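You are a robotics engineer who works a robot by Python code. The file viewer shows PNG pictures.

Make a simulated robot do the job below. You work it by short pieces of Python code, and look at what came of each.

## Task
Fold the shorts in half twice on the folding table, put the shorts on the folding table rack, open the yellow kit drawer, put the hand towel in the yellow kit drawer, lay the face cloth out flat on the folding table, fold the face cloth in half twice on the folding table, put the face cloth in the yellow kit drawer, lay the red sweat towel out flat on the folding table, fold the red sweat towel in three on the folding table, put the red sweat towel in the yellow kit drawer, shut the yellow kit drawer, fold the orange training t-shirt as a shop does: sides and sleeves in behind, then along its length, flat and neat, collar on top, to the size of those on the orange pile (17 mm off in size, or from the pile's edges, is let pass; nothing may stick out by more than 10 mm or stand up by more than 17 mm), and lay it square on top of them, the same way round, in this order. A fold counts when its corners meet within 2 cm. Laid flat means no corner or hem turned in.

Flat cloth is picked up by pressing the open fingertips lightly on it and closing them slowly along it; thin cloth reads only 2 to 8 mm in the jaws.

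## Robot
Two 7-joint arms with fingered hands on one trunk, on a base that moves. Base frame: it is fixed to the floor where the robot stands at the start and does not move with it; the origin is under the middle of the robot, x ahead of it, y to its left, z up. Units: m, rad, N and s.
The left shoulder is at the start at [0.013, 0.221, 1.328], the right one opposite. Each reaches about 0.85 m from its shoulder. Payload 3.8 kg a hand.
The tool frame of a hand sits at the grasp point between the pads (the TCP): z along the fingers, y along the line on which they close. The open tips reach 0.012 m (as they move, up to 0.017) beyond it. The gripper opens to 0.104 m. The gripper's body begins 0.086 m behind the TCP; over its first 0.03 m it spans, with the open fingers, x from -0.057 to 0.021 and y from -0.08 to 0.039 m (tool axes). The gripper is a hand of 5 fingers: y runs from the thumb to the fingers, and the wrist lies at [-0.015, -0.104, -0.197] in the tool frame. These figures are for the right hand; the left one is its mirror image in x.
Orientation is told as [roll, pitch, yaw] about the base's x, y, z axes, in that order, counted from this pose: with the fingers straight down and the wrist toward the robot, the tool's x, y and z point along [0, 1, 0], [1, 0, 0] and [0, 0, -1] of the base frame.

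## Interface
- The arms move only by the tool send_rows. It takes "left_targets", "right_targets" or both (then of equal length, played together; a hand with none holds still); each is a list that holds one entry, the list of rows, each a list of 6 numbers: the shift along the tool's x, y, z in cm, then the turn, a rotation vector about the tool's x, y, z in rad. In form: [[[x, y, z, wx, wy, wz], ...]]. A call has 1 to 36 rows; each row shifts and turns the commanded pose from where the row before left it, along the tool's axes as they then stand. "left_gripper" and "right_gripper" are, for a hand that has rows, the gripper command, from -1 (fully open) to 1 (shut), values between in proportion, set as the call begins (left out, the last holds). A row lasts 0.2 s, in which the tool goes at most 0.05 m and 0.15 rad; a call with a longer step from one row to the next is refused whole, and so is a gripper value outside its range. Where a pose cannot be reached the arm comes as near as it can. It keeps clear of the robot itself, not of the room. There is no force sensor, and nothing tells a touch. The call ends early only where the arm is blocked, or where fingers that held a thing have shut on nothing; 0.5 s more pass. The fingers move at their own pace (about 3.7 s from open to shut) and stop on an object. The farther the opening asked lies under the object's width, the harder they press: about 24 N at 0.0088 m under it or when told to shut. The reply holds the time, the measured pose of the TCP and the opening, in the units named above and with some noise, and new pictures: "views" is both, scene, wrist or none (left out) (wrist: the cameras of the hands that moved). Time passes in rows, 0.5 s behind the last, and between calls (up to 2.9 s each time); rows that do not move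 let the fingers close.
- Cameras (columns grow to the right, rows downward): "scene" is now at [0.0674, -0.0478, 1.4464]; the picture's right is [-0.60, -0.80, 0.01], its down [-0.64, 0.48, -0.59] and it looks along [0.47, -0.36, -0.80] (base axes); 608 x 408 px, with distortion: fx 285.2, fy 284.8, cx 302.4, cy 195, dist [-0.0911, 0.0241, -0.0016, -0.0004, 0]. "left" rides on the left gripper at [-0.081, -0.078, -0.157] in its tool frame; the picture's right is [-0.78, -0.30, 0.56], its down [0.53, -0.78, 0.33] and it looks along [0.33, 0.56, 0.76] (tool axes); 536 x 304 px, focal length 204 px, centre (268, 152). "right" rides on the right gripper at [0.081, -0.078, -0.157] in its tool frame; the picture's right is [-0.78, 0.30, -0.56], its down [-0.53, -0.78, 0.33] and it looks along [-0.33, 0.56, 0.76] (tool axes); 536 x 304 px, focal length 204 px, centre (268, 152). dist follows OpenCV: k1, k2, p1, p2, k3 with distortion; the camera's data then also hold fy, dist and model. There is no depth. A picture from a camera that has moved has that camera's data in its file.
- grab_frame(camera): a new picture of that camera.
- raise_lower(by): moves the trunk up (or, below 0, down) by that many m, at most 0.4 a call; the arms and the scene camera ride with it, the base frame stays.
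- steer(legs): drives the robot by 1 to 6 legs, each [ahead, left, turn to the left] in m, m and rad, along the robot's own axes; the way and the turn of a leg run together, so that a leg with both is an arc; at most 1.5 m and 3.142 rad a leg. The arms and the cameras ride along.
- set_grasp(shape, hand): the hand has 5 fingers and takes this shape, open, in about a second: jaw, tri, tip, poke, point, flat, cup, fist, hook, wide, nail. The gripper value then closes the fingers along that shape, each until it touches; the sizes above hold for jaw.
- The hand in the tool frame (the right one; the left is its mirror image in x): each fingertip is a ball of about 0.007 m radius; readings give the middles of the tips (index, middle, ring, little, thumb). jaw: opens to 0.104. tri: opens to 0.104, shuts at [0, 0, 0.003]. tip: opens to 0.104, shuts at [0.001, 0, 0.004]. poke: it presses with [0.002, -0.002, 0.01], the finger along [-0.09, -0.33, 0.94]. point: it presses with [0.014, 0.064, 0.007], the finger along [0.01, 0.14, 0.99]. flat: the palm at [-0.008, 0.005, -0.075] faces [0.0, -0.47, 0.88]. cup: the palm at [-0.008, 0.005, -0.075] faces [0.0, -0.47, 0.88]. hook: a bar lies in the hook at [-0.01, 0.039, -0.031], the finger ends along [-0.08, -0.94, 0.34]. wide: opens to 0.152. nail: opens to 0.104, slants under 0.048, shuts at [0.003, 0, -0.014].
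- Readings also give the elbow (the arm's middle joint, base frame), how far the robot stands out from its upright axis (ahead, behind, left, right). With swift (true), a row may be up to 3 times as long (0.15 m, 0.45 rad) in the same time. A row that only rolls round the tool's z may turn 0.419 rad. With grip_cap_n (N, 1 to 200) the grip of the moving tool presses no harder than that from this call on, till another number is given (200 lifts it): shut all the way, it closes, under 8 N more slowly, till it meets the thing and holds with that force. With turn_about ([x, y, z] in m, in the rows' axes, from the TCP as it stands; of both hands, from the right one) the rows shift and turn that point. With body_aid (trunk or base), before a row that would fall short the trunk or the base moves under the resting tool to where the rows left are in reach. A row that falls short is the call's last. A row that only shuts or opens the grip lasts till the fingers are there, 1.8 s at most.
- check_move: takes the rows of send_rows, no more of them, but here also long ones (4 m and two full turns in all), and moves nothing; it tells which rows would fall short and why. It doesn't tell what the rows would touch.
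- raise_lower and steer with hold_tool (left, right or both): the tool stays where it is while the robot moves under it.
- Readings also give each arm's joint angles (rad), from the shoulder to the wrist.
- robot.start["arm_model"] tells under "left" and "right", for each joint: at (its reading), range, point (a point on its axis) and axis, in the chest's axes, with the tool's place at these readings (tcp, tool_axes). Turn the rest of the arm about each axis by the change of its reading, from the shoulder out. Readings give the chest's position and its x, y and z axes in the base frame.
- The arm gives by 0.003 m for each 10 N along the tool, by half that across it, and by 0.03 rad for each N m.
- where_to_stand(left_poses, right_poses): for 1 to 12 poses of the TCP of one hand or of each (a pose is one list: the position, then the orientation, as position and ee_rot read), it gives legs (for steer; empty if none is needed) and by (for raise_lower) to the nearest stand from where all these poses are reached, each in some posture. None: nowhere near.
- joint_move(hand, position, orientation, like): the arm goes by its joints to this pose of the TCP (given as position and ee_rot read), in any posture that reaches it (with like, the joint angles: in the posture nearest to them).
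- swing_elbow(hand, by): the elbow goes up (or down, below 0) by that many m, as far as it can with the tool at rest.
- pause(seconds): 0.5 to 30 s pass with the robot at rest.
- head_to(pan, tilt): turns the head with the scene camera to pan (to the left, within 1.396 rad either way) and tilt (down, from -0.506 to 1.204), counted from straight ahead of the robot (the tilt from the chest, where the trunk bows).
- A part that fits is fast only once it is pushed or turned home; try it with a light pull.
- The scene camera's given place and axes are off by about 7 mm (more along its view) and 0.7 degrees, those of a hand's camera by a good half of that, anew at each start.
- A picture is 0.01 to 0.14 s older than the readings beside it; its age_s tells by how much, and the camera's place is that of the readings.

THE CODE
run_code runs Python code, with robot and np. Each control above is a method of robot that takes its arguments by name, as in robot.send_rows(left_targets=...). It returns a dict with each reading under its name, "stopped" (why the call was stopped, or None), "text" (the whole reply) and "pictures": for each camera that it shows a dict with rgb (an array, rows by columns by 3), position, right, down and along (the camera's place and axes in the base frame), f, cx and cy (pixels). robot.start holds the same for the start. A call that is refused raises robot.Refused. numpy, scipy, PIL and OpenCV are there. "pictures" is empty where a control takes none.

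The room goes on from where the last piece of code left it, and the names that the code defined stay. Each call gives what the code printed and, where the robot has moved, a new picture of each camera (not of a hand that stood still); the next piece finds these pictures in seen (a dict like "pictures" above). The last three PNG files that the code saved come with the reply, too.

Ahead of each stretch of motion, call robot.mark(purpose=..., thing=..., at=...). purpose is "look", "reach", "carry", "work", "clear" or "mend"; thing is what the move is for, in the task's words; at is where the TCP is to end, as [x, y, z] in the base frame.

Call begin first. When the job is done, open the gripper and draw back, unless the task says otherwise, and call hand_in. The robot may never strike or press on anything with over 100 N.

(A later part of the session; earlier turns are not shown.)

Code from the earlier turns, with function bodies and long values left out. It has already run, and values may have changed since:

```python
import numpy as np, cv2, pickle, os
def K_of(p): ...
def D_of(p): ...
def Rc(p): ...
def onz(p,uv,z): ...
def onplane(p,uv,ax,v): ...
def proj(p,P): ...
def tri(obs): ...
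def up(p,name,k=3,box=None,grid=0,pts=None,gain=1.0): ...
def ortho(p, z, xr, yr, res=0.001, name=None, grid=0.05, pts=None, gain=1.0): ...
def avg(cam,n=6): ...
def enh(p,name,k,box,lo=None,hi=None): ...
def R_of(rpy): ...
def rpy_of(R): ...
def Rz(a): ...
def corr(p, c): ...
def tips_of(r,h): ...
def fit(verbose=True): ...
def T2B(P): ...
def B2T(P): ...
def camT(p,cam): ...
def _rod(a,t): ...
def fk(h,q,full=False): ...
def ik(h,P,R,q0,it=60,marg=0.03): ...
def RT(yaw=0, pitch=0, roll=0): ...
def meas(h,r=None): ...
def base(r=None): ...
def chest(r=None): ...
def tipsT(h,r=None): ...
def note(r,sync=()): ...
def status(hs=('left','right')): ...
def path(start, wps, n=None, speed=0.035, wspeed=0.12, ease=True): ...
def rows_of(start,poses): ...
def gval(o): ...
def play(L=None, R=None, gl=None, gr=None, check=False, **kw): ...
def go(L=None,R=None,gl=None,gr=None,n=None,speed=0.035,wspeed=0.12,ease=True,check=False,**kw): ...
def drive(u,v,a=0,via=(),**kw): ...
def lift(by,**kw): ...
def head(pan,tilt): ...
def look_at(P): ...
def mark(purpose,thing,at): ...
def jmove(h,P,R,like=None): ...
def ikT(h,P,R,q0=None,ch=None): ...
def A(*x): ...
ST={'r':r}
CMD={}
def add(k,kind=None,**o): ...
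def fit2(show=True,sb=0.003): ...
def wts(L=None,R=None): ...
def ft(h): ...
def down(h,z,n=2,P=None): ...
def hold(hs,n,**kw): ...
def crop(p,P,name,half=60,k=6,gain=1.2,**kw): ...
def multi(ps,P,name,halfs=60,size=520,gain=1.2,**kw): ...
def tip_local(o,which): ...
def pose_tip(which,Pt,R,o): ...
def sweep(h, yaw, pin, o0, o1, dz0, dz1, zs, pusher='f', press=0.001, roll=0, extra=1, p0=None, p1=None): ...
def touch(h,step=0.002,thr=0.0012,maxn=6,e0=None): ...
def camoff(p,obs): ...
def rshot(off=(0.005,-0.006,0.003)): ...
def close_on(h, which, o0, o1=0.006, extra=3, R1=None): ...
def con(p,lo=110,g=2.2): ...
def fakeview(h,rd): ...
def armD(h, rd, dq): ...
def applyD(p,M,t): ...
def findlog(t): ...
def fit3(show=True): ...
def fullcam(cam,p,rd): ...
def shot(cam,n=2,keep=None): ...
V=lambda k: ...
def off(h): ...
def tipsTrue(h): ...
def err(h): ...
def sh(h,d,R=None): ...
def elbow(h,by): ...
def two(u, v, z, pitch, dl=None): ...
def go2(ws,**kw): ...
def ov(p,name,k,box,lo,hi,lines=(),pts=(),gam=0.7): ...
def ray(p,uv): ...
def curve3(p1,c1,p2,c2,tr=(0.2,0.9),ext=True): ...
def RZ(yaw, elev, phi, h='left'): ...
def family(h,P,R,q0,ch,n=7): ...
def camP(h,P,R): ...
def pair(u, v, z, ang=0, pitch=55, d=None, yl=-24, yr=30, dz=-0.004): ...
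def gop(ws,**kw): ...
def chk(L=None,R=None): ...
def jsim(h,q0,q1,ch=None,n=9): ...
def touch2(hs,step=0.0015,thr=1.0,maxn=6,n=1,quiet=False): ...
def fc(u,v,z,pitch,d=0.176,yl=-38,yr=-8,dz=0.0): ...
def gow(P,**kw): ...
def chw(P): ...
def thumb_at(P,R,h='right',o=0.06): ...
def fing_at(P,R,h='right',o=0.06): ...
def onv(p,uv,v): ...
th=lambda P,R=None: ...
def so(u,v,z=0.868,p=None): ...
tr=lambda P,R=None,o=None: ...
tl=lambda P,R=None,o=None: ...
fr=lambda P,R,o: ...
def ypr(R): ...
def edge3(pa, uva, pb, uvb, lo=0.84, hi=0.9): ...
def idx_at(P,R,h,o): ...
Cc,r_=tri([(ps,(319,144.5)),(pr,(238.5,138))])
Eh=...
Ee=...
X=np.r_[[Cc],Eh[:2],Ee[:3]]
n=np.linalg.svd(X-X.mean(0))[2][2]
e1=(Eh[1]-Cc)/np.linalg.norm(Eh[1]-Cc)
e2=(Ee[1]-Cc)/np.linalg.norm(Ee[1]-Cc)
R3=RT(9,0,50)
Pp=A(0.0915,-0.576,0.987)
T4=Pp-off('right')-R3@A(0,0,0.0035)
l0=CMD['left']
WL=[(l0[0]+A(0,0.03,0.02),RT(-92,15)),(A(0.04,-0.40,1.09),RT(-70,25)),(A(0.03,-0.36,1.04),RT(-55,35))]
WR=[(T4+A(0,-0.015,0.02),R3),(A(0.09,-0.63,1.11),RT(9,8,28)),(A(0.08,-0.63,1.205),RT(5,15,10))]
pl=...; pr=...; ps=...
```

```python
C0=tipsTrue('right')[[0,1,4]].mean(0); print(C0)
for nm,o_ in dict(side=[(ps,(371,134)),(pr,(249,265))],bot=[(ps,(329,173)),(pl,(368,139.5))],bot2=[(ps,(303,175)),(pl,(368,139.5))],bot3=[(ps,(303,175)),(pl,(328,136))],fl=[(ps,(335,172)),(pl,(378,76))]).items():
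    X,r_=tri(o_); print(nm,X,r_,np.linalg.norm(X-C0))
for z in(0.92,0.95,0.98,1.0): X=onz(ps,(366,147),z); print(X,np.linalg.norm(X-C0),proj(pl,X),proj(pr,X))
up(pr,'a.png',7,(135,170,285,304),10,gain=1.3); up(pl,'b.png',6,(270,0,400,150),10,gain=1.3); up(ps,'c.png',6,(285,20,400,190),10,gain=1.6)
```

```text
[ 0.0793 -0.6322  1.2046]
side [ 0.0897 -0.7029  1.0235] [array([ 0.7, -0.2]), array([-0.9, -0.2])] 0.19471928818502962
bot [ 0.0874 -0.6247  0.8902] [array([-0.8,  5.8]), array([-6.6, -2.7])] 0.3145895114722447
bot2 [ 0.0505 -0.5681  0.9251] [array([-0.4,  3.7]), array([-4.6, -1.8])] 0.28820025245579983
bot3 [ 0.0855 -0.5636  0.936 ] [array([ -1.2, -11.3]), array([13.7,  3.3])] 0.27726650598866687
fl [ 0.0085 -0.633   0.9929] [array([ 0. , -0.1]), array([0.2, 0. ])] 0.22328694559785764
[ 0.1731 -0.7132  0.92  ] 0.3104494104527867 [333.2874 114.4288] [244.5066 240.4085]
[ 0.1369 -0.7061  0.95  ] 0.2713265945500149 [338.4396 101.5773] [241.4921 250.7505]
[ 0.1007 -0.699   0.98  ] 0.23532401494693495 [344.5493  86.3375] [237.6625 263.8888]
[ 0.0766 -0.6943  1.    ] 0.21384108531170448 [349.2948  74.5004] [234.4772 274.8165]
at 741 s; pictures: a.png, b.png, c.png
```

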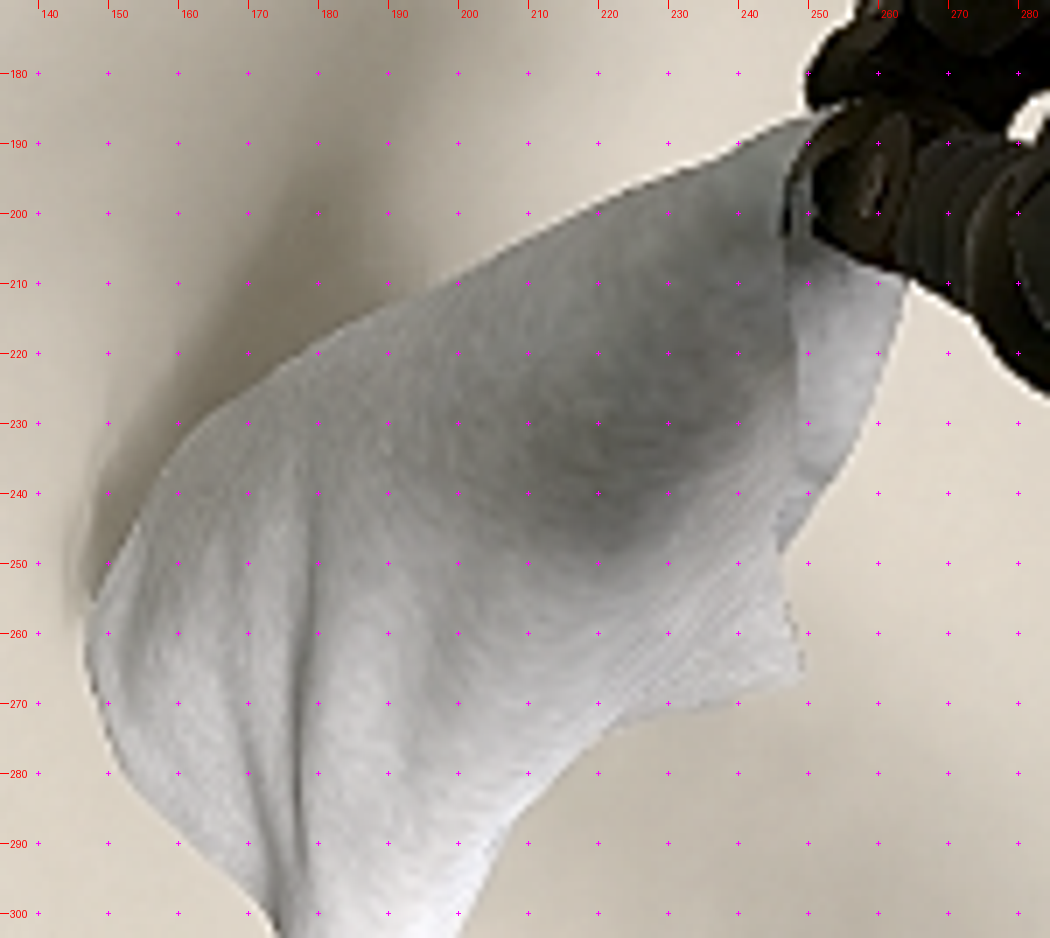

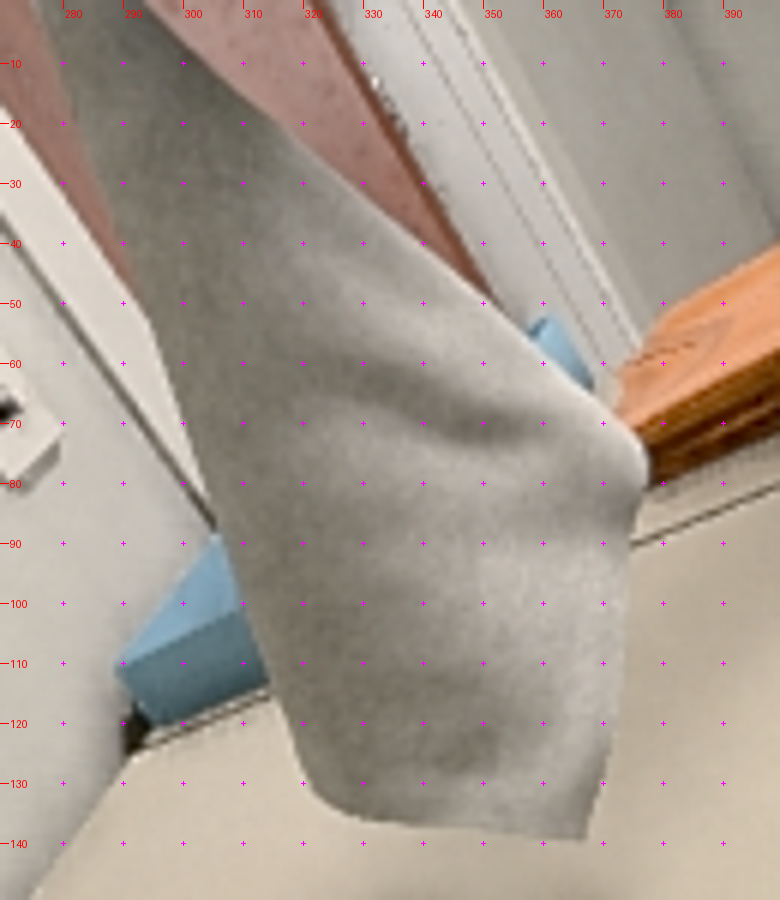

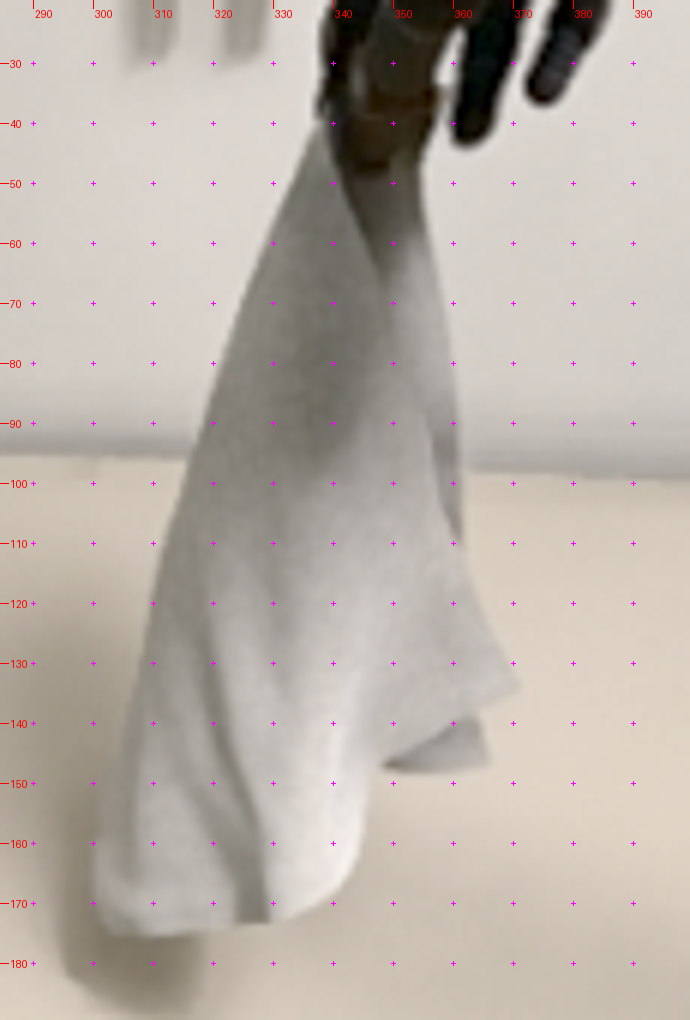

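```python
Ac=tri([(ps,(371,134)),(pr,(249,266))])[0]
Eu=edge3(ps,[(366,123),(361,111),(357,97)],pr,[(249,266),(247,256),(246,248),(248,238),(248.5,225),(247,212)],0.98,1.15)
El=edge3(ps,[(363,138.5),(355,142.5),(348,147)],pr,[(249,267),(238,269.5),(224,272.5),(215,279),(207,287)],0.95,1.1)
X=np.r_[[Ac],Eu[:2],El[:2]]; n=np.linalg.svd(X-X.mean(0))[2][2]
e1=(Eu[1]-Ac)/np.linalg.norm(Eu[1]-Ac); e2=(El[1]-Ac)/np.linalg.norm(El[1]-Ac); print(n,e1,e2,e1@e2)
for y,u in[(110,0.04),(130,0.02),(150,0.0),(150,-0.04),(170,-0.04)]:
    print(y,u); chk(R=[(A((0.08+u)/2,-0.63,1.205),RT(y/2,15,10)),(A(u,-0.62,1.205),RT(y,15,10))])
```

```text
(366, 123) [ 0.0931 -0.6883  1.0459] 0.1
(361, 111) [ 0.1072 -0.6771  1.0629] 0.0
(357, 97) [ 0.0946 -0.664   1.0997] 0.0
(363, 138.5) [ 0.0738 -0.6847  1.0231] 0.0
(355, 142.5) [ 0.0611 -0.6687  1.0225] 0.0
(348, 147) [ 0.0393 -0.6541  1.0288] 1.5
[-0.6509 -0.4409  0.618 ] [0.3927 0.5144 0.7623] [-0.6166  0.7851 -0.0585] 0.11707238732583028
110 0.04
every row is in reach
130 0.02
right hand would fall short: row 2 (row 2: joint 6 at its end (1 is at the shoulder); short by 0.004 m and 0.14 rad; no clear posture reaches the last pose from here; it does with the base 0.1 m ahead and 0.0 to the left; it does with the tool turned by [0.384, -0.332, -0.14] rad about the base axes; with body_aid the robot looks for a place from which the rows are in reach)
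150 0.0
right hand would fall short: row 2 (row 2: joint 6 at its end (1 is at the shoulder); short by 0.013 m and 0.419 rad; no clear posture reaches the last pose from here; it does with the base 0.1 m ahead and 0.0 to the left; it does with the tool turned by [0.471, -0.175, -0.14] rad about the base axes; with body_aid the robot looks for a place from which the rows are in reach)
150 -0.04
right hand would fall short: row 2 (row 2: joint 5, 6 at its end (1 is at the shoulder); short by 0.006 m and 0.14 rad; the last pose is in reach with the trunk moved by 0.1 m; with body_aid the robot looks for a place from which the rows are in reach)
170 -0.04
right hand would fall short: row 2 (row 2: joint 5, 6 at its end (1 is at the shoulder); short by 0.023 m and 0.593 rad; no clear posture reaches the last pose from here; it does with the base 0.1 m ahead and 0.0 to the left; it does with the tool turned by [0.017, -0.524, 0.087] rad about the base axes; with body_aid the robot looks for a place from which the rows are in reach)
at 745 s; pictures: scene
```

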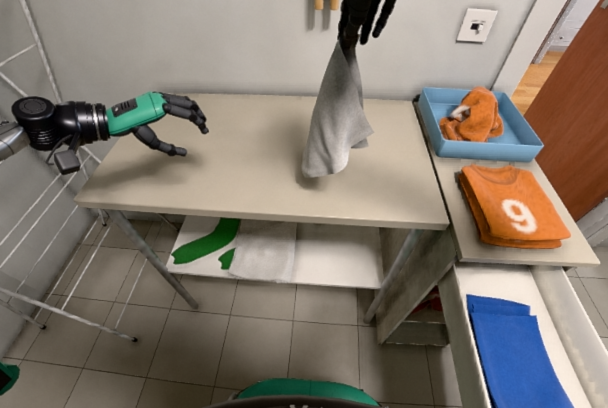

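```python
for y,p,r,P in[(-40,20,-35,A(0.10,-0.68,1.20)),(-30,30,-35,A(0.12,-0.66,1.20)),(-50,30,-20,A(0.12,-0.66,1.20)),(-20,30,-45,A(0.12,-0.66,1.20))]:
    R=RT(y,p,r); q,e=ikT('right',P,R); print(y,p,r,np.round(q,2),round(e,4),'wrist',np.round(P+R@A(-0.015,-0.104,-0.197),3),'cam',np.round(camP('right',P,R),3),'diag',np.round(R@A(0.707,0,0.707),2))
```

```text
-40 20 -35 [ 1.99 -0.28 -2.08  0.66  1.18 -1.97  1.21] 0.0 wrist [ 0.045 -0.503  1.324] cam [ 0.123 -0.495  1.251] diag [ 0.37 -0.08 -0.93]
-30 30 -35 [ 1.95 -0.24 -1.98  0.83  0.9  -1.93  1.27] 0.0 wrist [ 0.019 -0.485  1.295] cam [ 0.104 -0.47   1.232] diag [ 0.51 -0.1  -0.85]
-50 30 -20 [ 1.92 -0.35 -2.02  0.56  1.02 -1.96  1.44] 0.0001 wrist [ 0.042 -0.484  1.313] cam [ 0.138 -0.479  1.265] diag [ 0.61 -0.08 -0.78]
-20 30 -45 [ 1.96 -0.23 -2.03  0.91  0.87 -1.91  1.17] 0.0 wrist [ 0.009 -0.483  1.278] cam [ 0.089 -0.47   1.208] diag [ 0.47 -0.17 -0.87]
at 745 s; pictures: none, as the robot has not moved
```

```python
for y,p,r,P in[(150,0,10,A(-0.04,-0.64,1.17)),(150,-8,10,A(-0.02,-0.64,1.17)),(160,-10,15,A(-0.02,-0.64,1.17)),(150,0,20,A(-0.02,-0.64,1.17))]:
    w=[((CMD['right'][0]+P)/2,RT(y/2,(p+15)/2,(r+10)/2)),(P,RT(y,p,r))]
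    q=ST['r']['right_joint angles']
    for P_,R_ in path(CMD['right'],w): q,e=ikT('right',P_,R_,q)
    print(y,p,r,np.round(q,2),round(e,4)); chk(R=w)
```

```text
150 0 10 [ 1.85  0.2  -1.58  0.99  2.38 -1.98 -1.57] 0.0001
every row is in reach
150 -8 10 [ 1.86  0.16 -1.55  0.96  2.23 -1.98 -1.59] 0.0
every row is in reach
160 -10 15 [ 2.05  0.02 -1.96  0.87  2.49 -1.98 -1.84] 0.0
every row is in reach
150 0 20 [ 2.08 -0.02 -2.21  0.79  2.83 -1.98 -1.78] 0.0192
right hand would fall short: row 2 (row 2: joint 5, 6 at its end (1 is at the shoulder); short by 0.009 m and 0.227 rad; the last pose is in reach with the trunk moved by 0.1 m; with body_aid the robot looks for a place from which the rows are in reach)
at 745 s; pictures: scene
```

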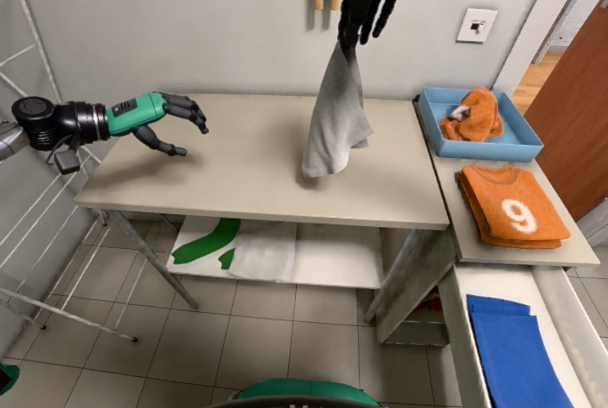

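```python
P=A(-0.03,-0.64,1.175)
WR=[((CMD['right'][0]+P)/2,RT(75,8,7)),(P,RT(150,-2,4))]
WL=[(A(0.01,-0.40,1.03),RT(-32,22,-25)),(A(-0.01,-0.44,1.02),RT(-10,12,-50))]
if chk(L=WL,R=WR):
    go(L=WL,R=WR,speed=0.03,wspeed=0.14); hold(['right'],3)
    status()
    ps=shot('scene',3); pl=shot('left',3); pr=shot('right',3)
    up(ps,'a.png',5,(250,20,420,240),10,gain=1.3); up(pl,'b.png',3,None,20); up(pr,'c.png',2)
```

```text
every row is in reach
t 750.3 base [-0.484  -0.6142 -0.0035] chest [-0.4958 -0.6127  1.2454] trunk [-0.314, 0.143] out [0.61, 0.34, 0.57, 0.35]
  left [-0.011  -0.4404  1.0202] err [-0.9623 -0.3781  0.2   ] mm [-0.003  0.    -0.006] open 0.0448 q [0.686, 1.358, -0.941, 1.958, 2.307, -0.365, -0.164] elb [-0.3908 -0.111   1.1861]
  right [-0.0316 -0.6397  1.1758] err [-1.5761  0.3298  0.8   ] mm [-0.001 -0.002 -0.002] open 0.0 q [1.747, 0.239, -1.347, 1.056, 2.19, -1.979, -1.545] elb [-0.1691 -0.8758  1.2858]
at 751 s; pictures: scene, right, left, a.png, b.png, c.png
```

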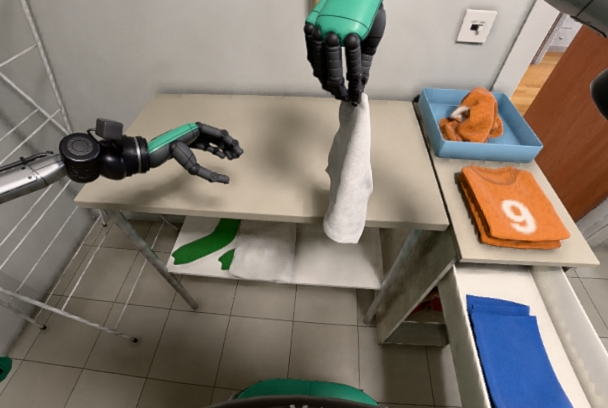

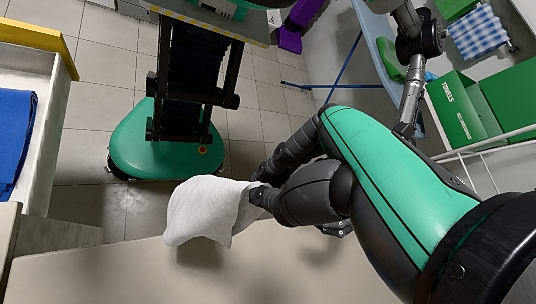

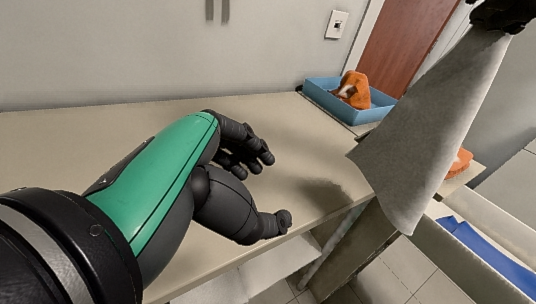

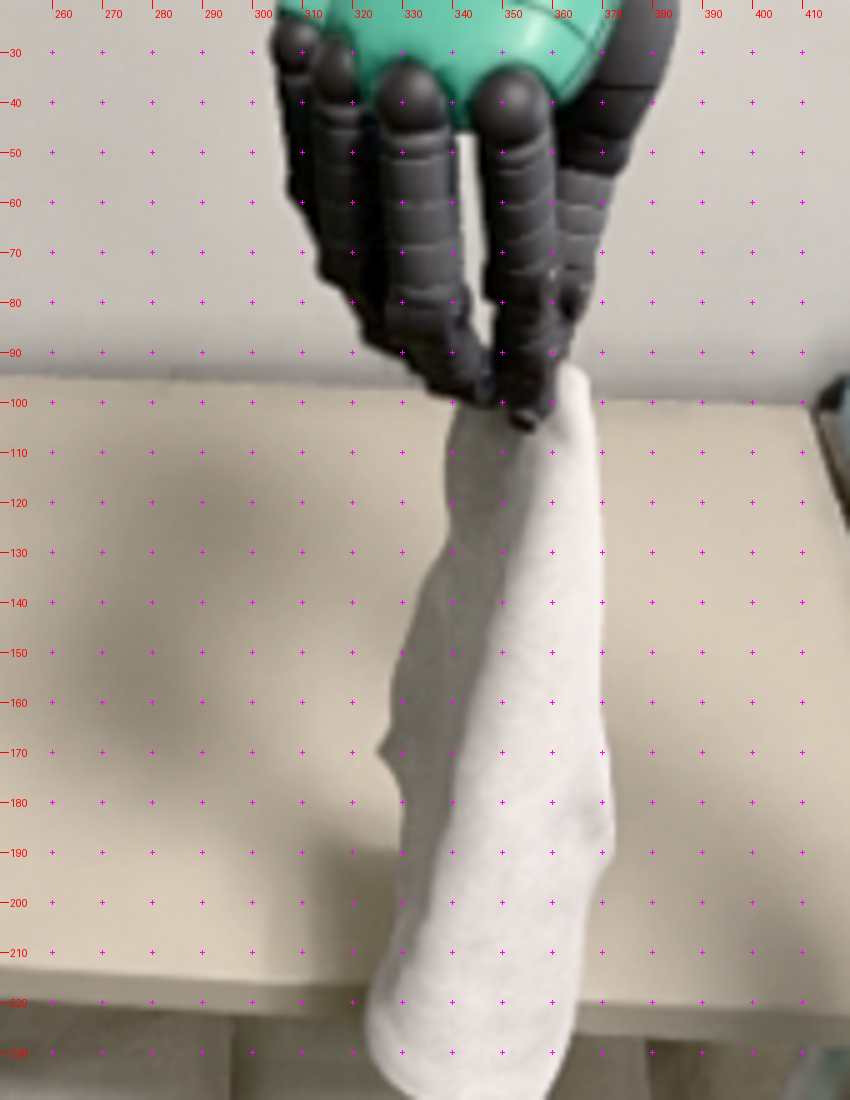

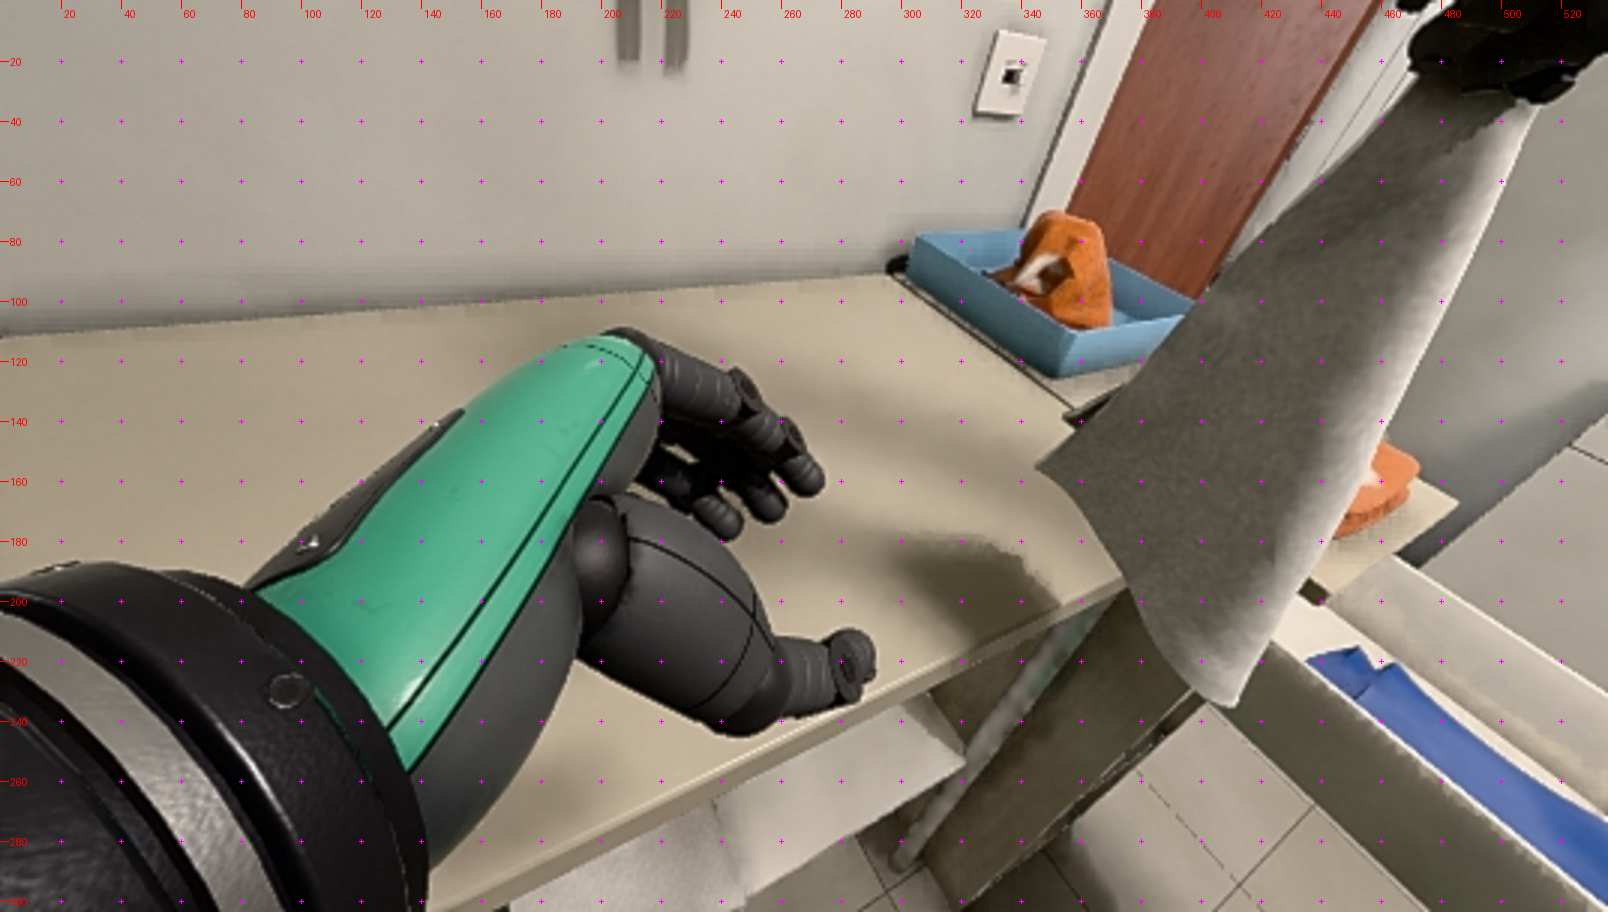

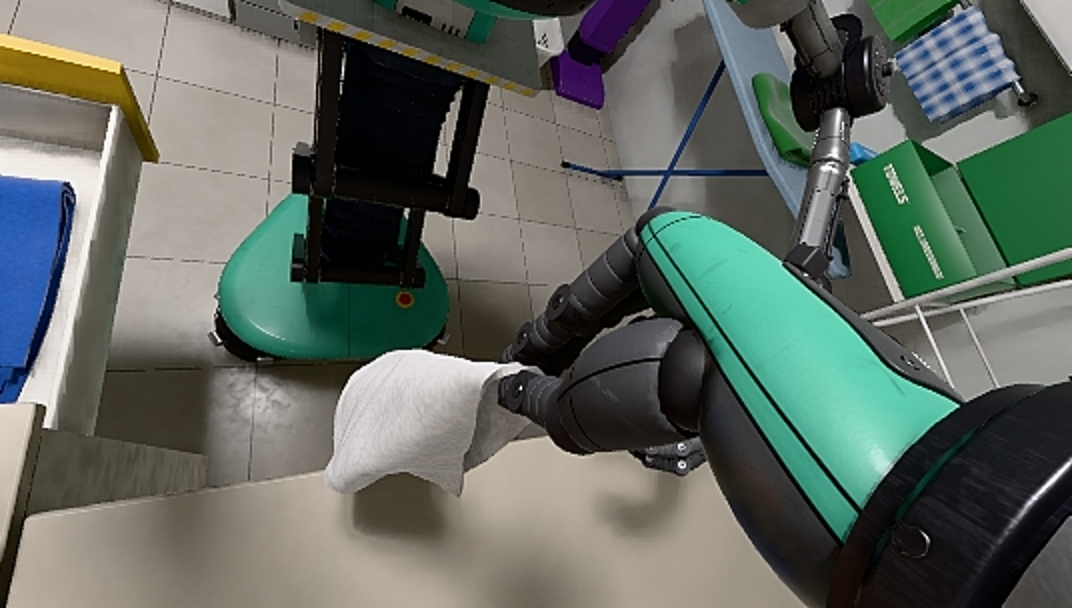

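```python
C0=tipsTrue('right')[[0,1,4]].mean(0); print(C0)
for nm,o_ in dict(D=[(ps,(324.5,170)),(pl,(344.5,155))],A=[(pr,(229.5,248)),(pl,(353,138.5))]).items():
    X,r_=tri(o_); print(nm,X,r_,np.linalg.norm(X-C0),proj(ps,X),proj(pr,X))
up(pr,'a.png',8,(150,160,290,265),10,gain=1.2); up(pl,'b.png',10,(330,100,410,200),5,gain=1.4)
```

```text
[-0.0291 -0.6409  1.1741]
D [ 0.0301 -0.6135  0.9764] [array([-0. ,  0.1]), array([ 0. , -0.2])] 0.20812955185790433 [324.4761 170.1257] [224.8379 245.5678]
A [ 0.0319 -0.6164  1.0069] [array([-0., -0.]), array([ 0., -0.])] 0.17967042582560364 [326.8329 158.1361] [229.4886 247.9869]
at 751 s; pictures: a.png, b.png
```

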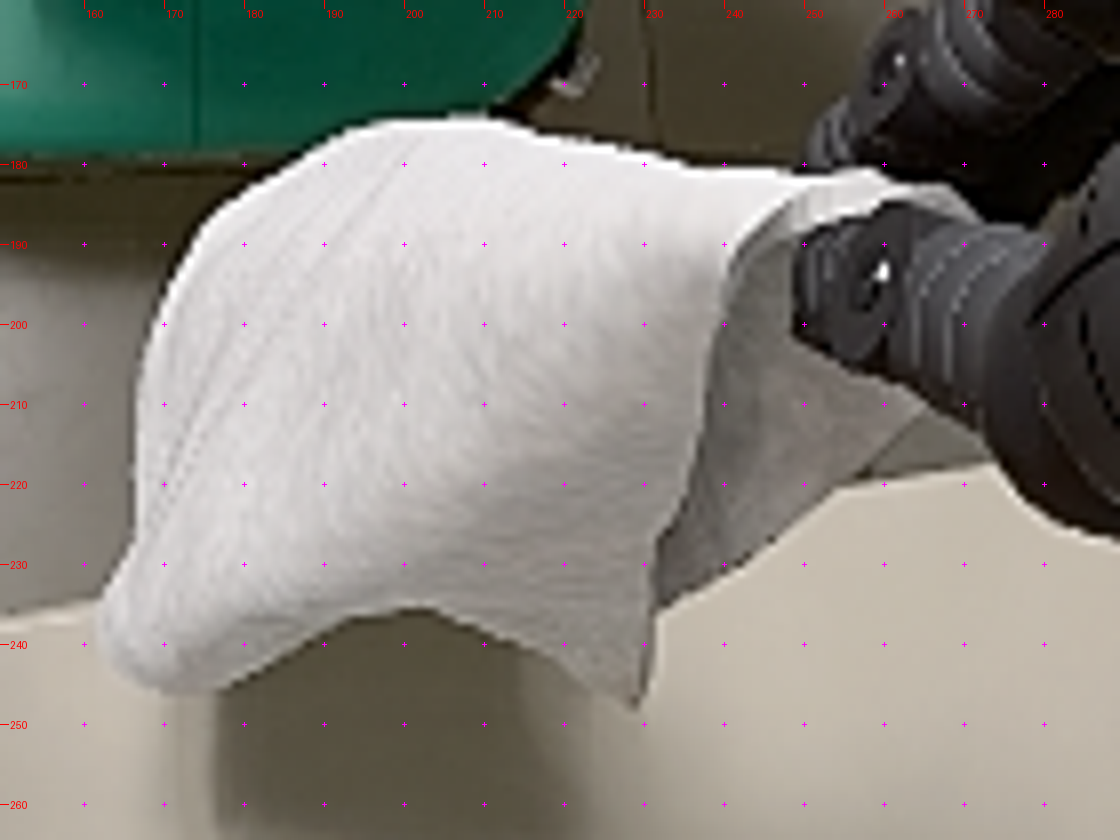

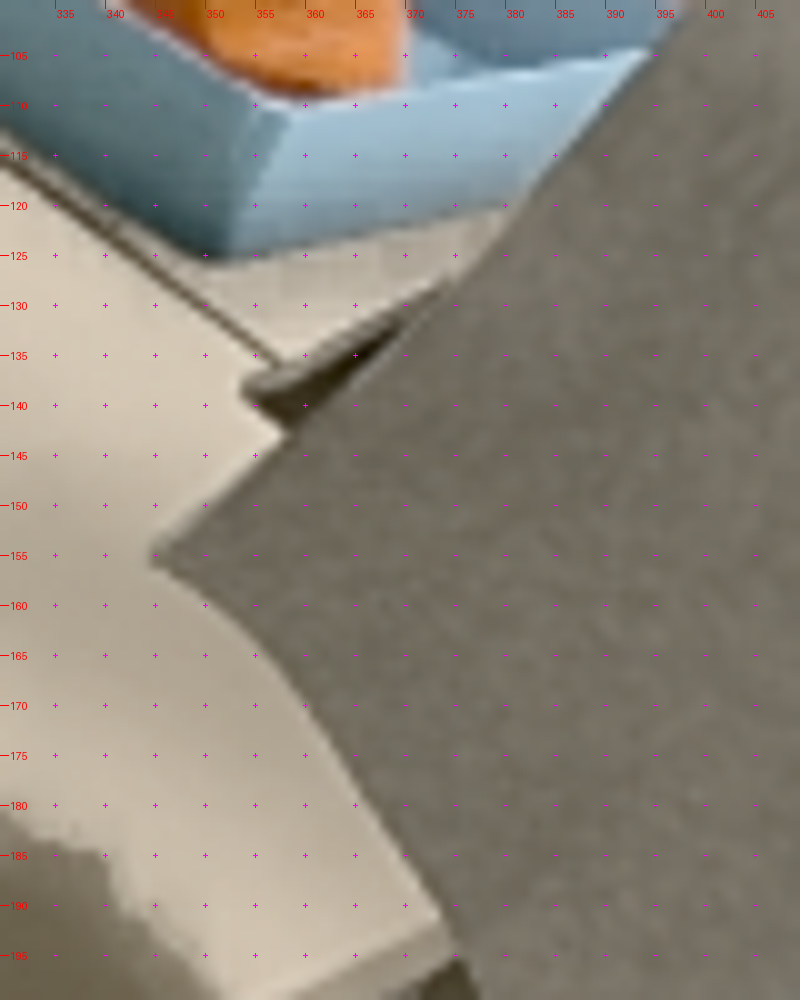

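```python
Dc=tri([(ps,(324.5,170)),(pl,(344.5,155))])[0]
print('upper'); Eu=edge3(pl,[(351,149.5),(358,143),(368,134.5),(377,126)],ps,[(324.5,170),(327.5,163),(328,155),(331,145),(335,135),(339.5,126),(339,110)],0.96,1.09)
print('lower'); El=edge3(pl,[(350,159.5),(356,165),(362,174),(370,186)],ps,[(324.5,170),(328,174),(330,180),(329.5,195),(328,205),(325,215)],0.88,1.0)
X=np.r_[[Dc],Eu[:3],El[:3]]; n=np.linalg.svd(X-X.mean(0))[2][2]
e1=(Eu[2]-Dc)/np.linalg.norm(Eu[2]-Dc); e2=(El[2]-Dc)/np.linalg.norm(El[2]-Dc); print(n,e1,e2,e1@e2,(e1+e2)/np.linalg.norm(e1+e2))
def Rzy(z,y):
    z=np.array(z,float); z/=np.linalg.norm(z); y=np.array(y,float); y-=z*(y@z); y/=np.linalg.norm(y); return np.c_[np.cross(y,z),y,z]
def azel(a,e): a,e=np.radians([a,e]); return A(np.cos(a)*np.cos(e),np.sin(a)*np.cos(e),np.sin(e))
for az,el,P in[(-130,-15,A(-0.06,-0.60,0.975)),(-140,-15,A(-0.06,-0.60,0.975)),(-150,-20,A(-0.08,-0.60,0.975)),(-140,-30,A(-0.06,-0.60,0.975))]:
    R=Rzy(azel(az,el),azel(az+90,0)); print(az,el,np.round(ikT('left',P,R)[0],2)); chk(L=[(P+A(0.05,0.05,0.01),R),(P,R)])
```

```text
upper
(351, 149.5) [ 0.0258 -0.6154  0.9903] 0.2
(358, 143) [ 0.0223 -0.618   1.005 ] 0.0
(368, 134.5) [ 0.0155 -0.6182  1.025 ] 0.3
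(377, 126) [ 0.0112 -0.6194  1.0418] 0.3
lower
(350, 159.5) [ 0.0224 -0.622   0.9705] 0.1
(356, 165) [ 0.0109 -0.6254  0.9675] 0.1
(362, 174) [-0.0046 -0.6254  0.962 ] 0.0
(370, 186) [-0.0246 -0.6247  0.9555] 0.1
[-0.298   0.9532 -0.0521] [-0.286  -0.0923  0.9538] [-0.8802 -0.3023 -0.3658] -0.0691823077889483 [-0.8548 -0.2892  0.431 ]
-130 -15 [ 0.77  0.74 -1.04  1.48  2.41 -0.96 -0.2 ]
every row is in reach
-140 -15 [ 0.86  0.62 -1.07  1.29  2.4  -1.19 -0.25]
every row is in reach
-150 -20 [ 0.92  0.58 -1.11  1.27  2.33 -1.32 -0.28]
every row is in reach
-140 -30 [ 0.92  0.7  -1.1   1.47  2.2  -1.08 -0.19]
every row is in reach
at 751 s; pictures: scene
```

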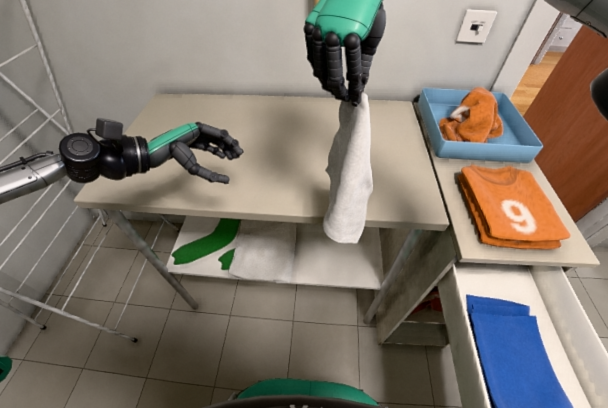

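```python
Pn=A(-0.095,-0.64,1.175); Rn=RT(163,-4,3)
dl=Dc+0.013*e1+0.018*e2-C0
Pp=C0+(Pn-meas('right')[0])+Rz(np.radians(13))@dl; print(Pp)
R5=Rzy(azel(-146,-10),azel(-56,0))
T5=Pp-off('left')-R5@A(0,0,0.0035)
WL=[(A(0.02,-0.49,1.0),Rzy(azel(-115,-22),azel(-25,0))),(T5-R5@A(0,0,0.055),R5)]
WR=[((CMD['right'][0]+Pn)/2,RT(157,-3,3)),(Pn,Rn)]
if chk(L=WL,R=WR):
    mark('reach','face cloth',T5)
    go(L=WL,R=WR,speed=0.02,gl=gval(0.032)); hold(['right'],3)
    status()
    ps=shot('scene',3); pl=shot('left',3); pr=shot('right',3)
    up(ps,'a.png',5,(250,50,420,270),10,gain=1.3); up(pl,'b.png',5,(200,60,400,260),10,gain=1.3); up(pr,'c.png',6,(150,160,330,304),10)
```

```text
[-0.0586 -0.6121  0.9814]
every row is in reach
t 754.4 base [-0.4841 -0.6142 -0.0035] chest [-0.4951 -0.6127  1.2413] trunk [-0.314, 0.143] out [0.62, 0.34, 0.39, 0.37]
  left [-0.0117 -0.5813  0.9938] err [-1.0613 -0.4863  0.3556] mm [ 0.003 -0.002  0.003] open 0.0332 q [1.038, 0.405, -1.086, 0.826, 2.463, -1.52, -0.305] elb [-0.2153 -0.3006  1.096 ]
  right [-0.0971 -0.6401  1.1757] err [-2.0921 -0.0594  0.7   ] mm [ 0.    -0.003  0.001] open 0.0 q [1.801, 0.358, -1.398, 1.415, 2.293, -1.925, -1.557] elb [-0.177  -0.9091  1.2941]
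at 756 s; pictures: scene, right, left, a.png, b.png, c.png
```

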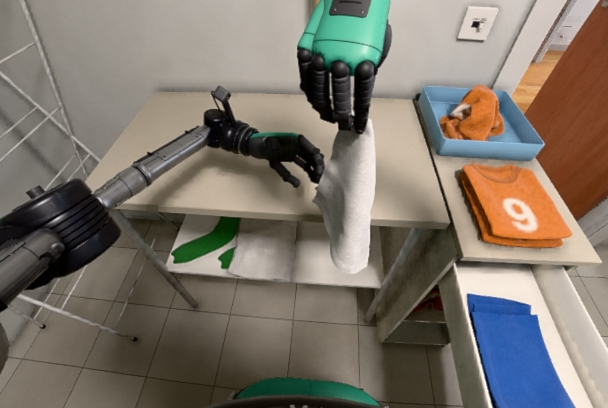

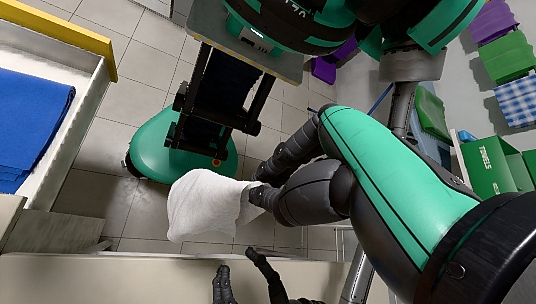

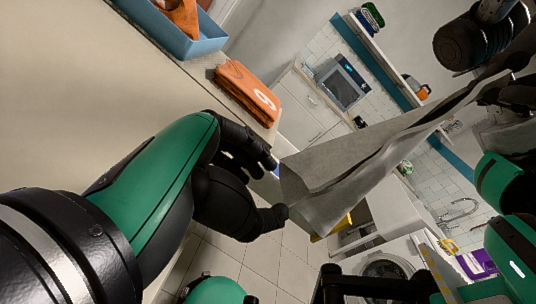

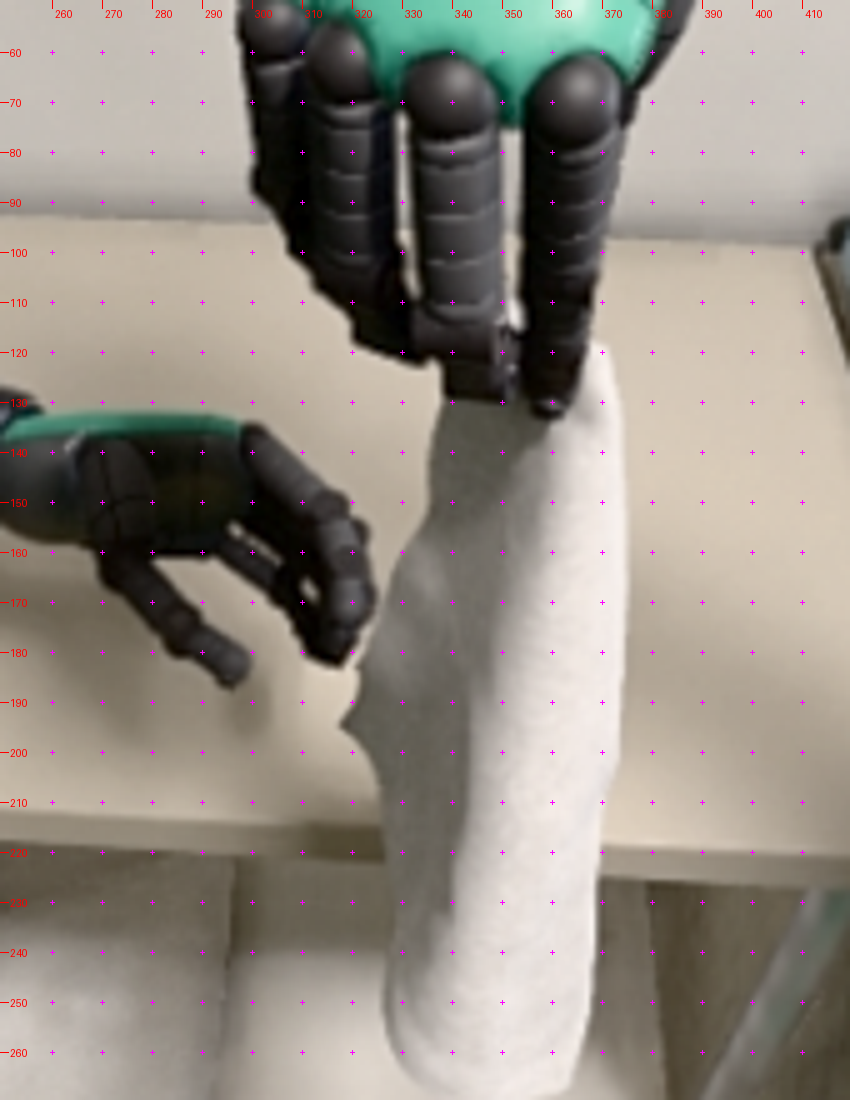

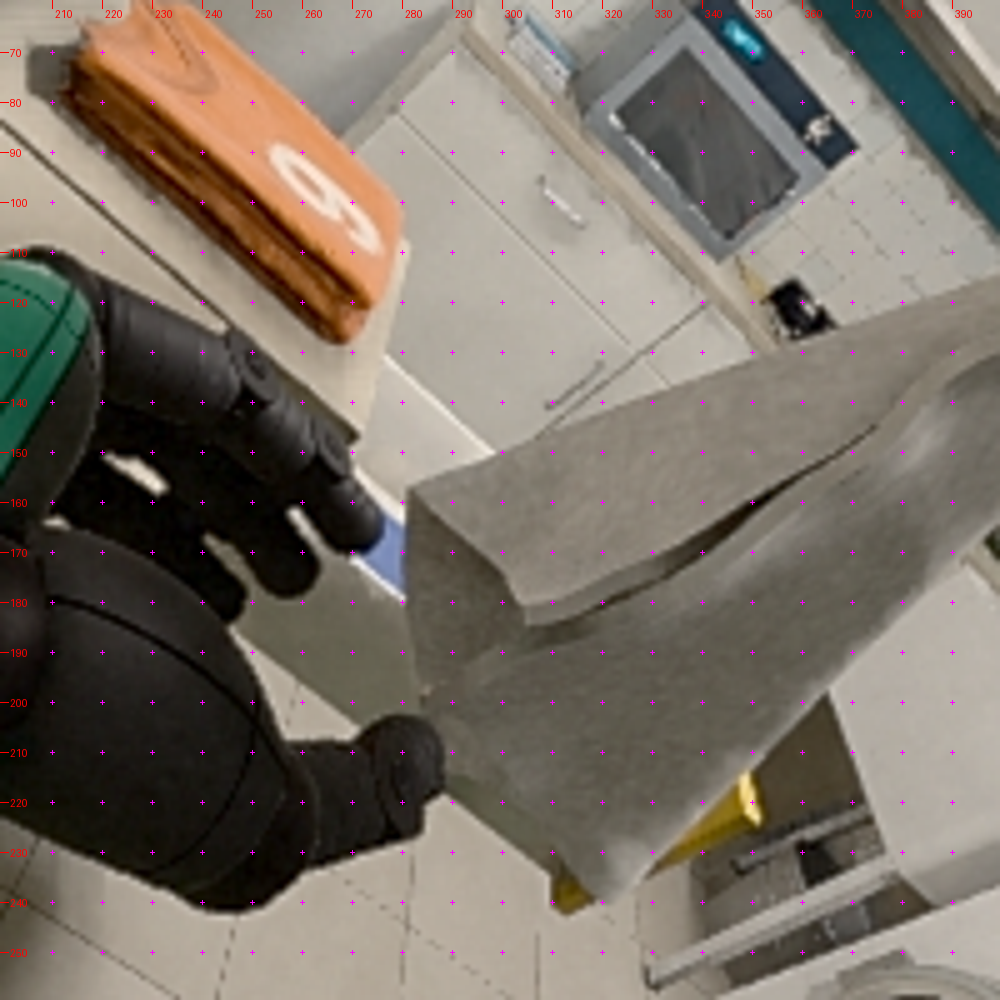

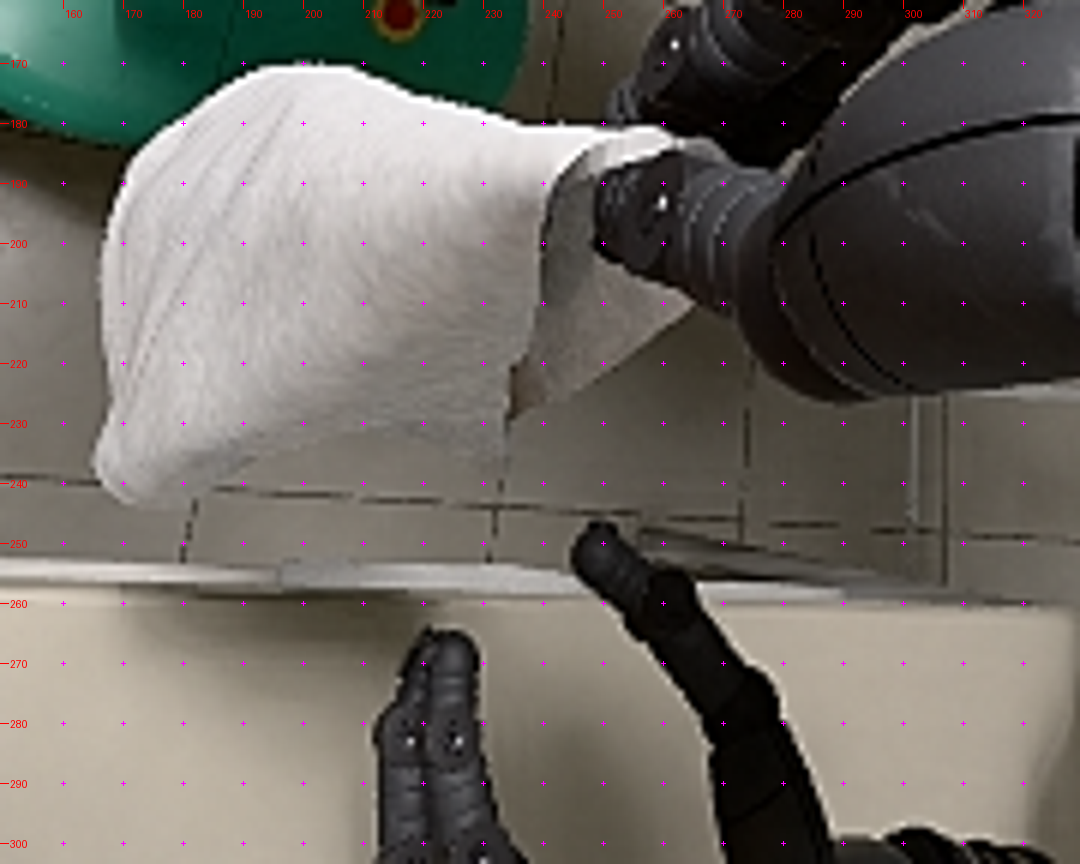

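```python
ps=shot('scene',1); pl=shot('left',1)
D2,r_=tri([(ps,(317.5,194.5)),(pl,(283.5,199))]); print(D2,r_,tri([(ps,(320.5,183)),(pl,(305,183))]))
R13=Rz(np.radians(13))
Pp=D2+R13@(0.013*e1+0.019*e2); print(Pp)
T5=Pp-off('left')-R5@A(0,0,0.0035)
WL=[(T5-R5@A(0,0,0.03)+A(0,0,-0.003),R5),(T5,R5)]
if chk(L=WL):
    go(L=WL,speed=0.015)
    print(tipsTrue('left'))
    ps=shot('scene',2); pl=shot('left',2); pr=shot('right',2)
    up(ps,'a.png',8,(280,140,390,250),10,gain=1.3); up(pl,'b.png',7,(220,110,360,250),10,gain=1.3); up(pr,'c.png',7,(150,170,310,304),10)
```

```text
[-0.0411 -0.6013  0.9765] [array([-0.9,  0.8]), array([ 0. , -2.1])] (array([-0.0416, -0.6053,  1.0073]), [array([-1.1,  1.1]), array([ 0. , -2.6])])
[-0.0595 -0.6127  0.9819]
every row is in reach
[[-0.0502 -0.6329  0.9886]
 [-0.0472 -0.6325  0.9712]
 [-0.0412 -0.629   0.9558]
 [-0.0275 -0.6219  0.9434]
 [-0.0752 -0.5934  0.9826]]
at 762 s; pictures: scene, left, a.png, b.png, c.png
```

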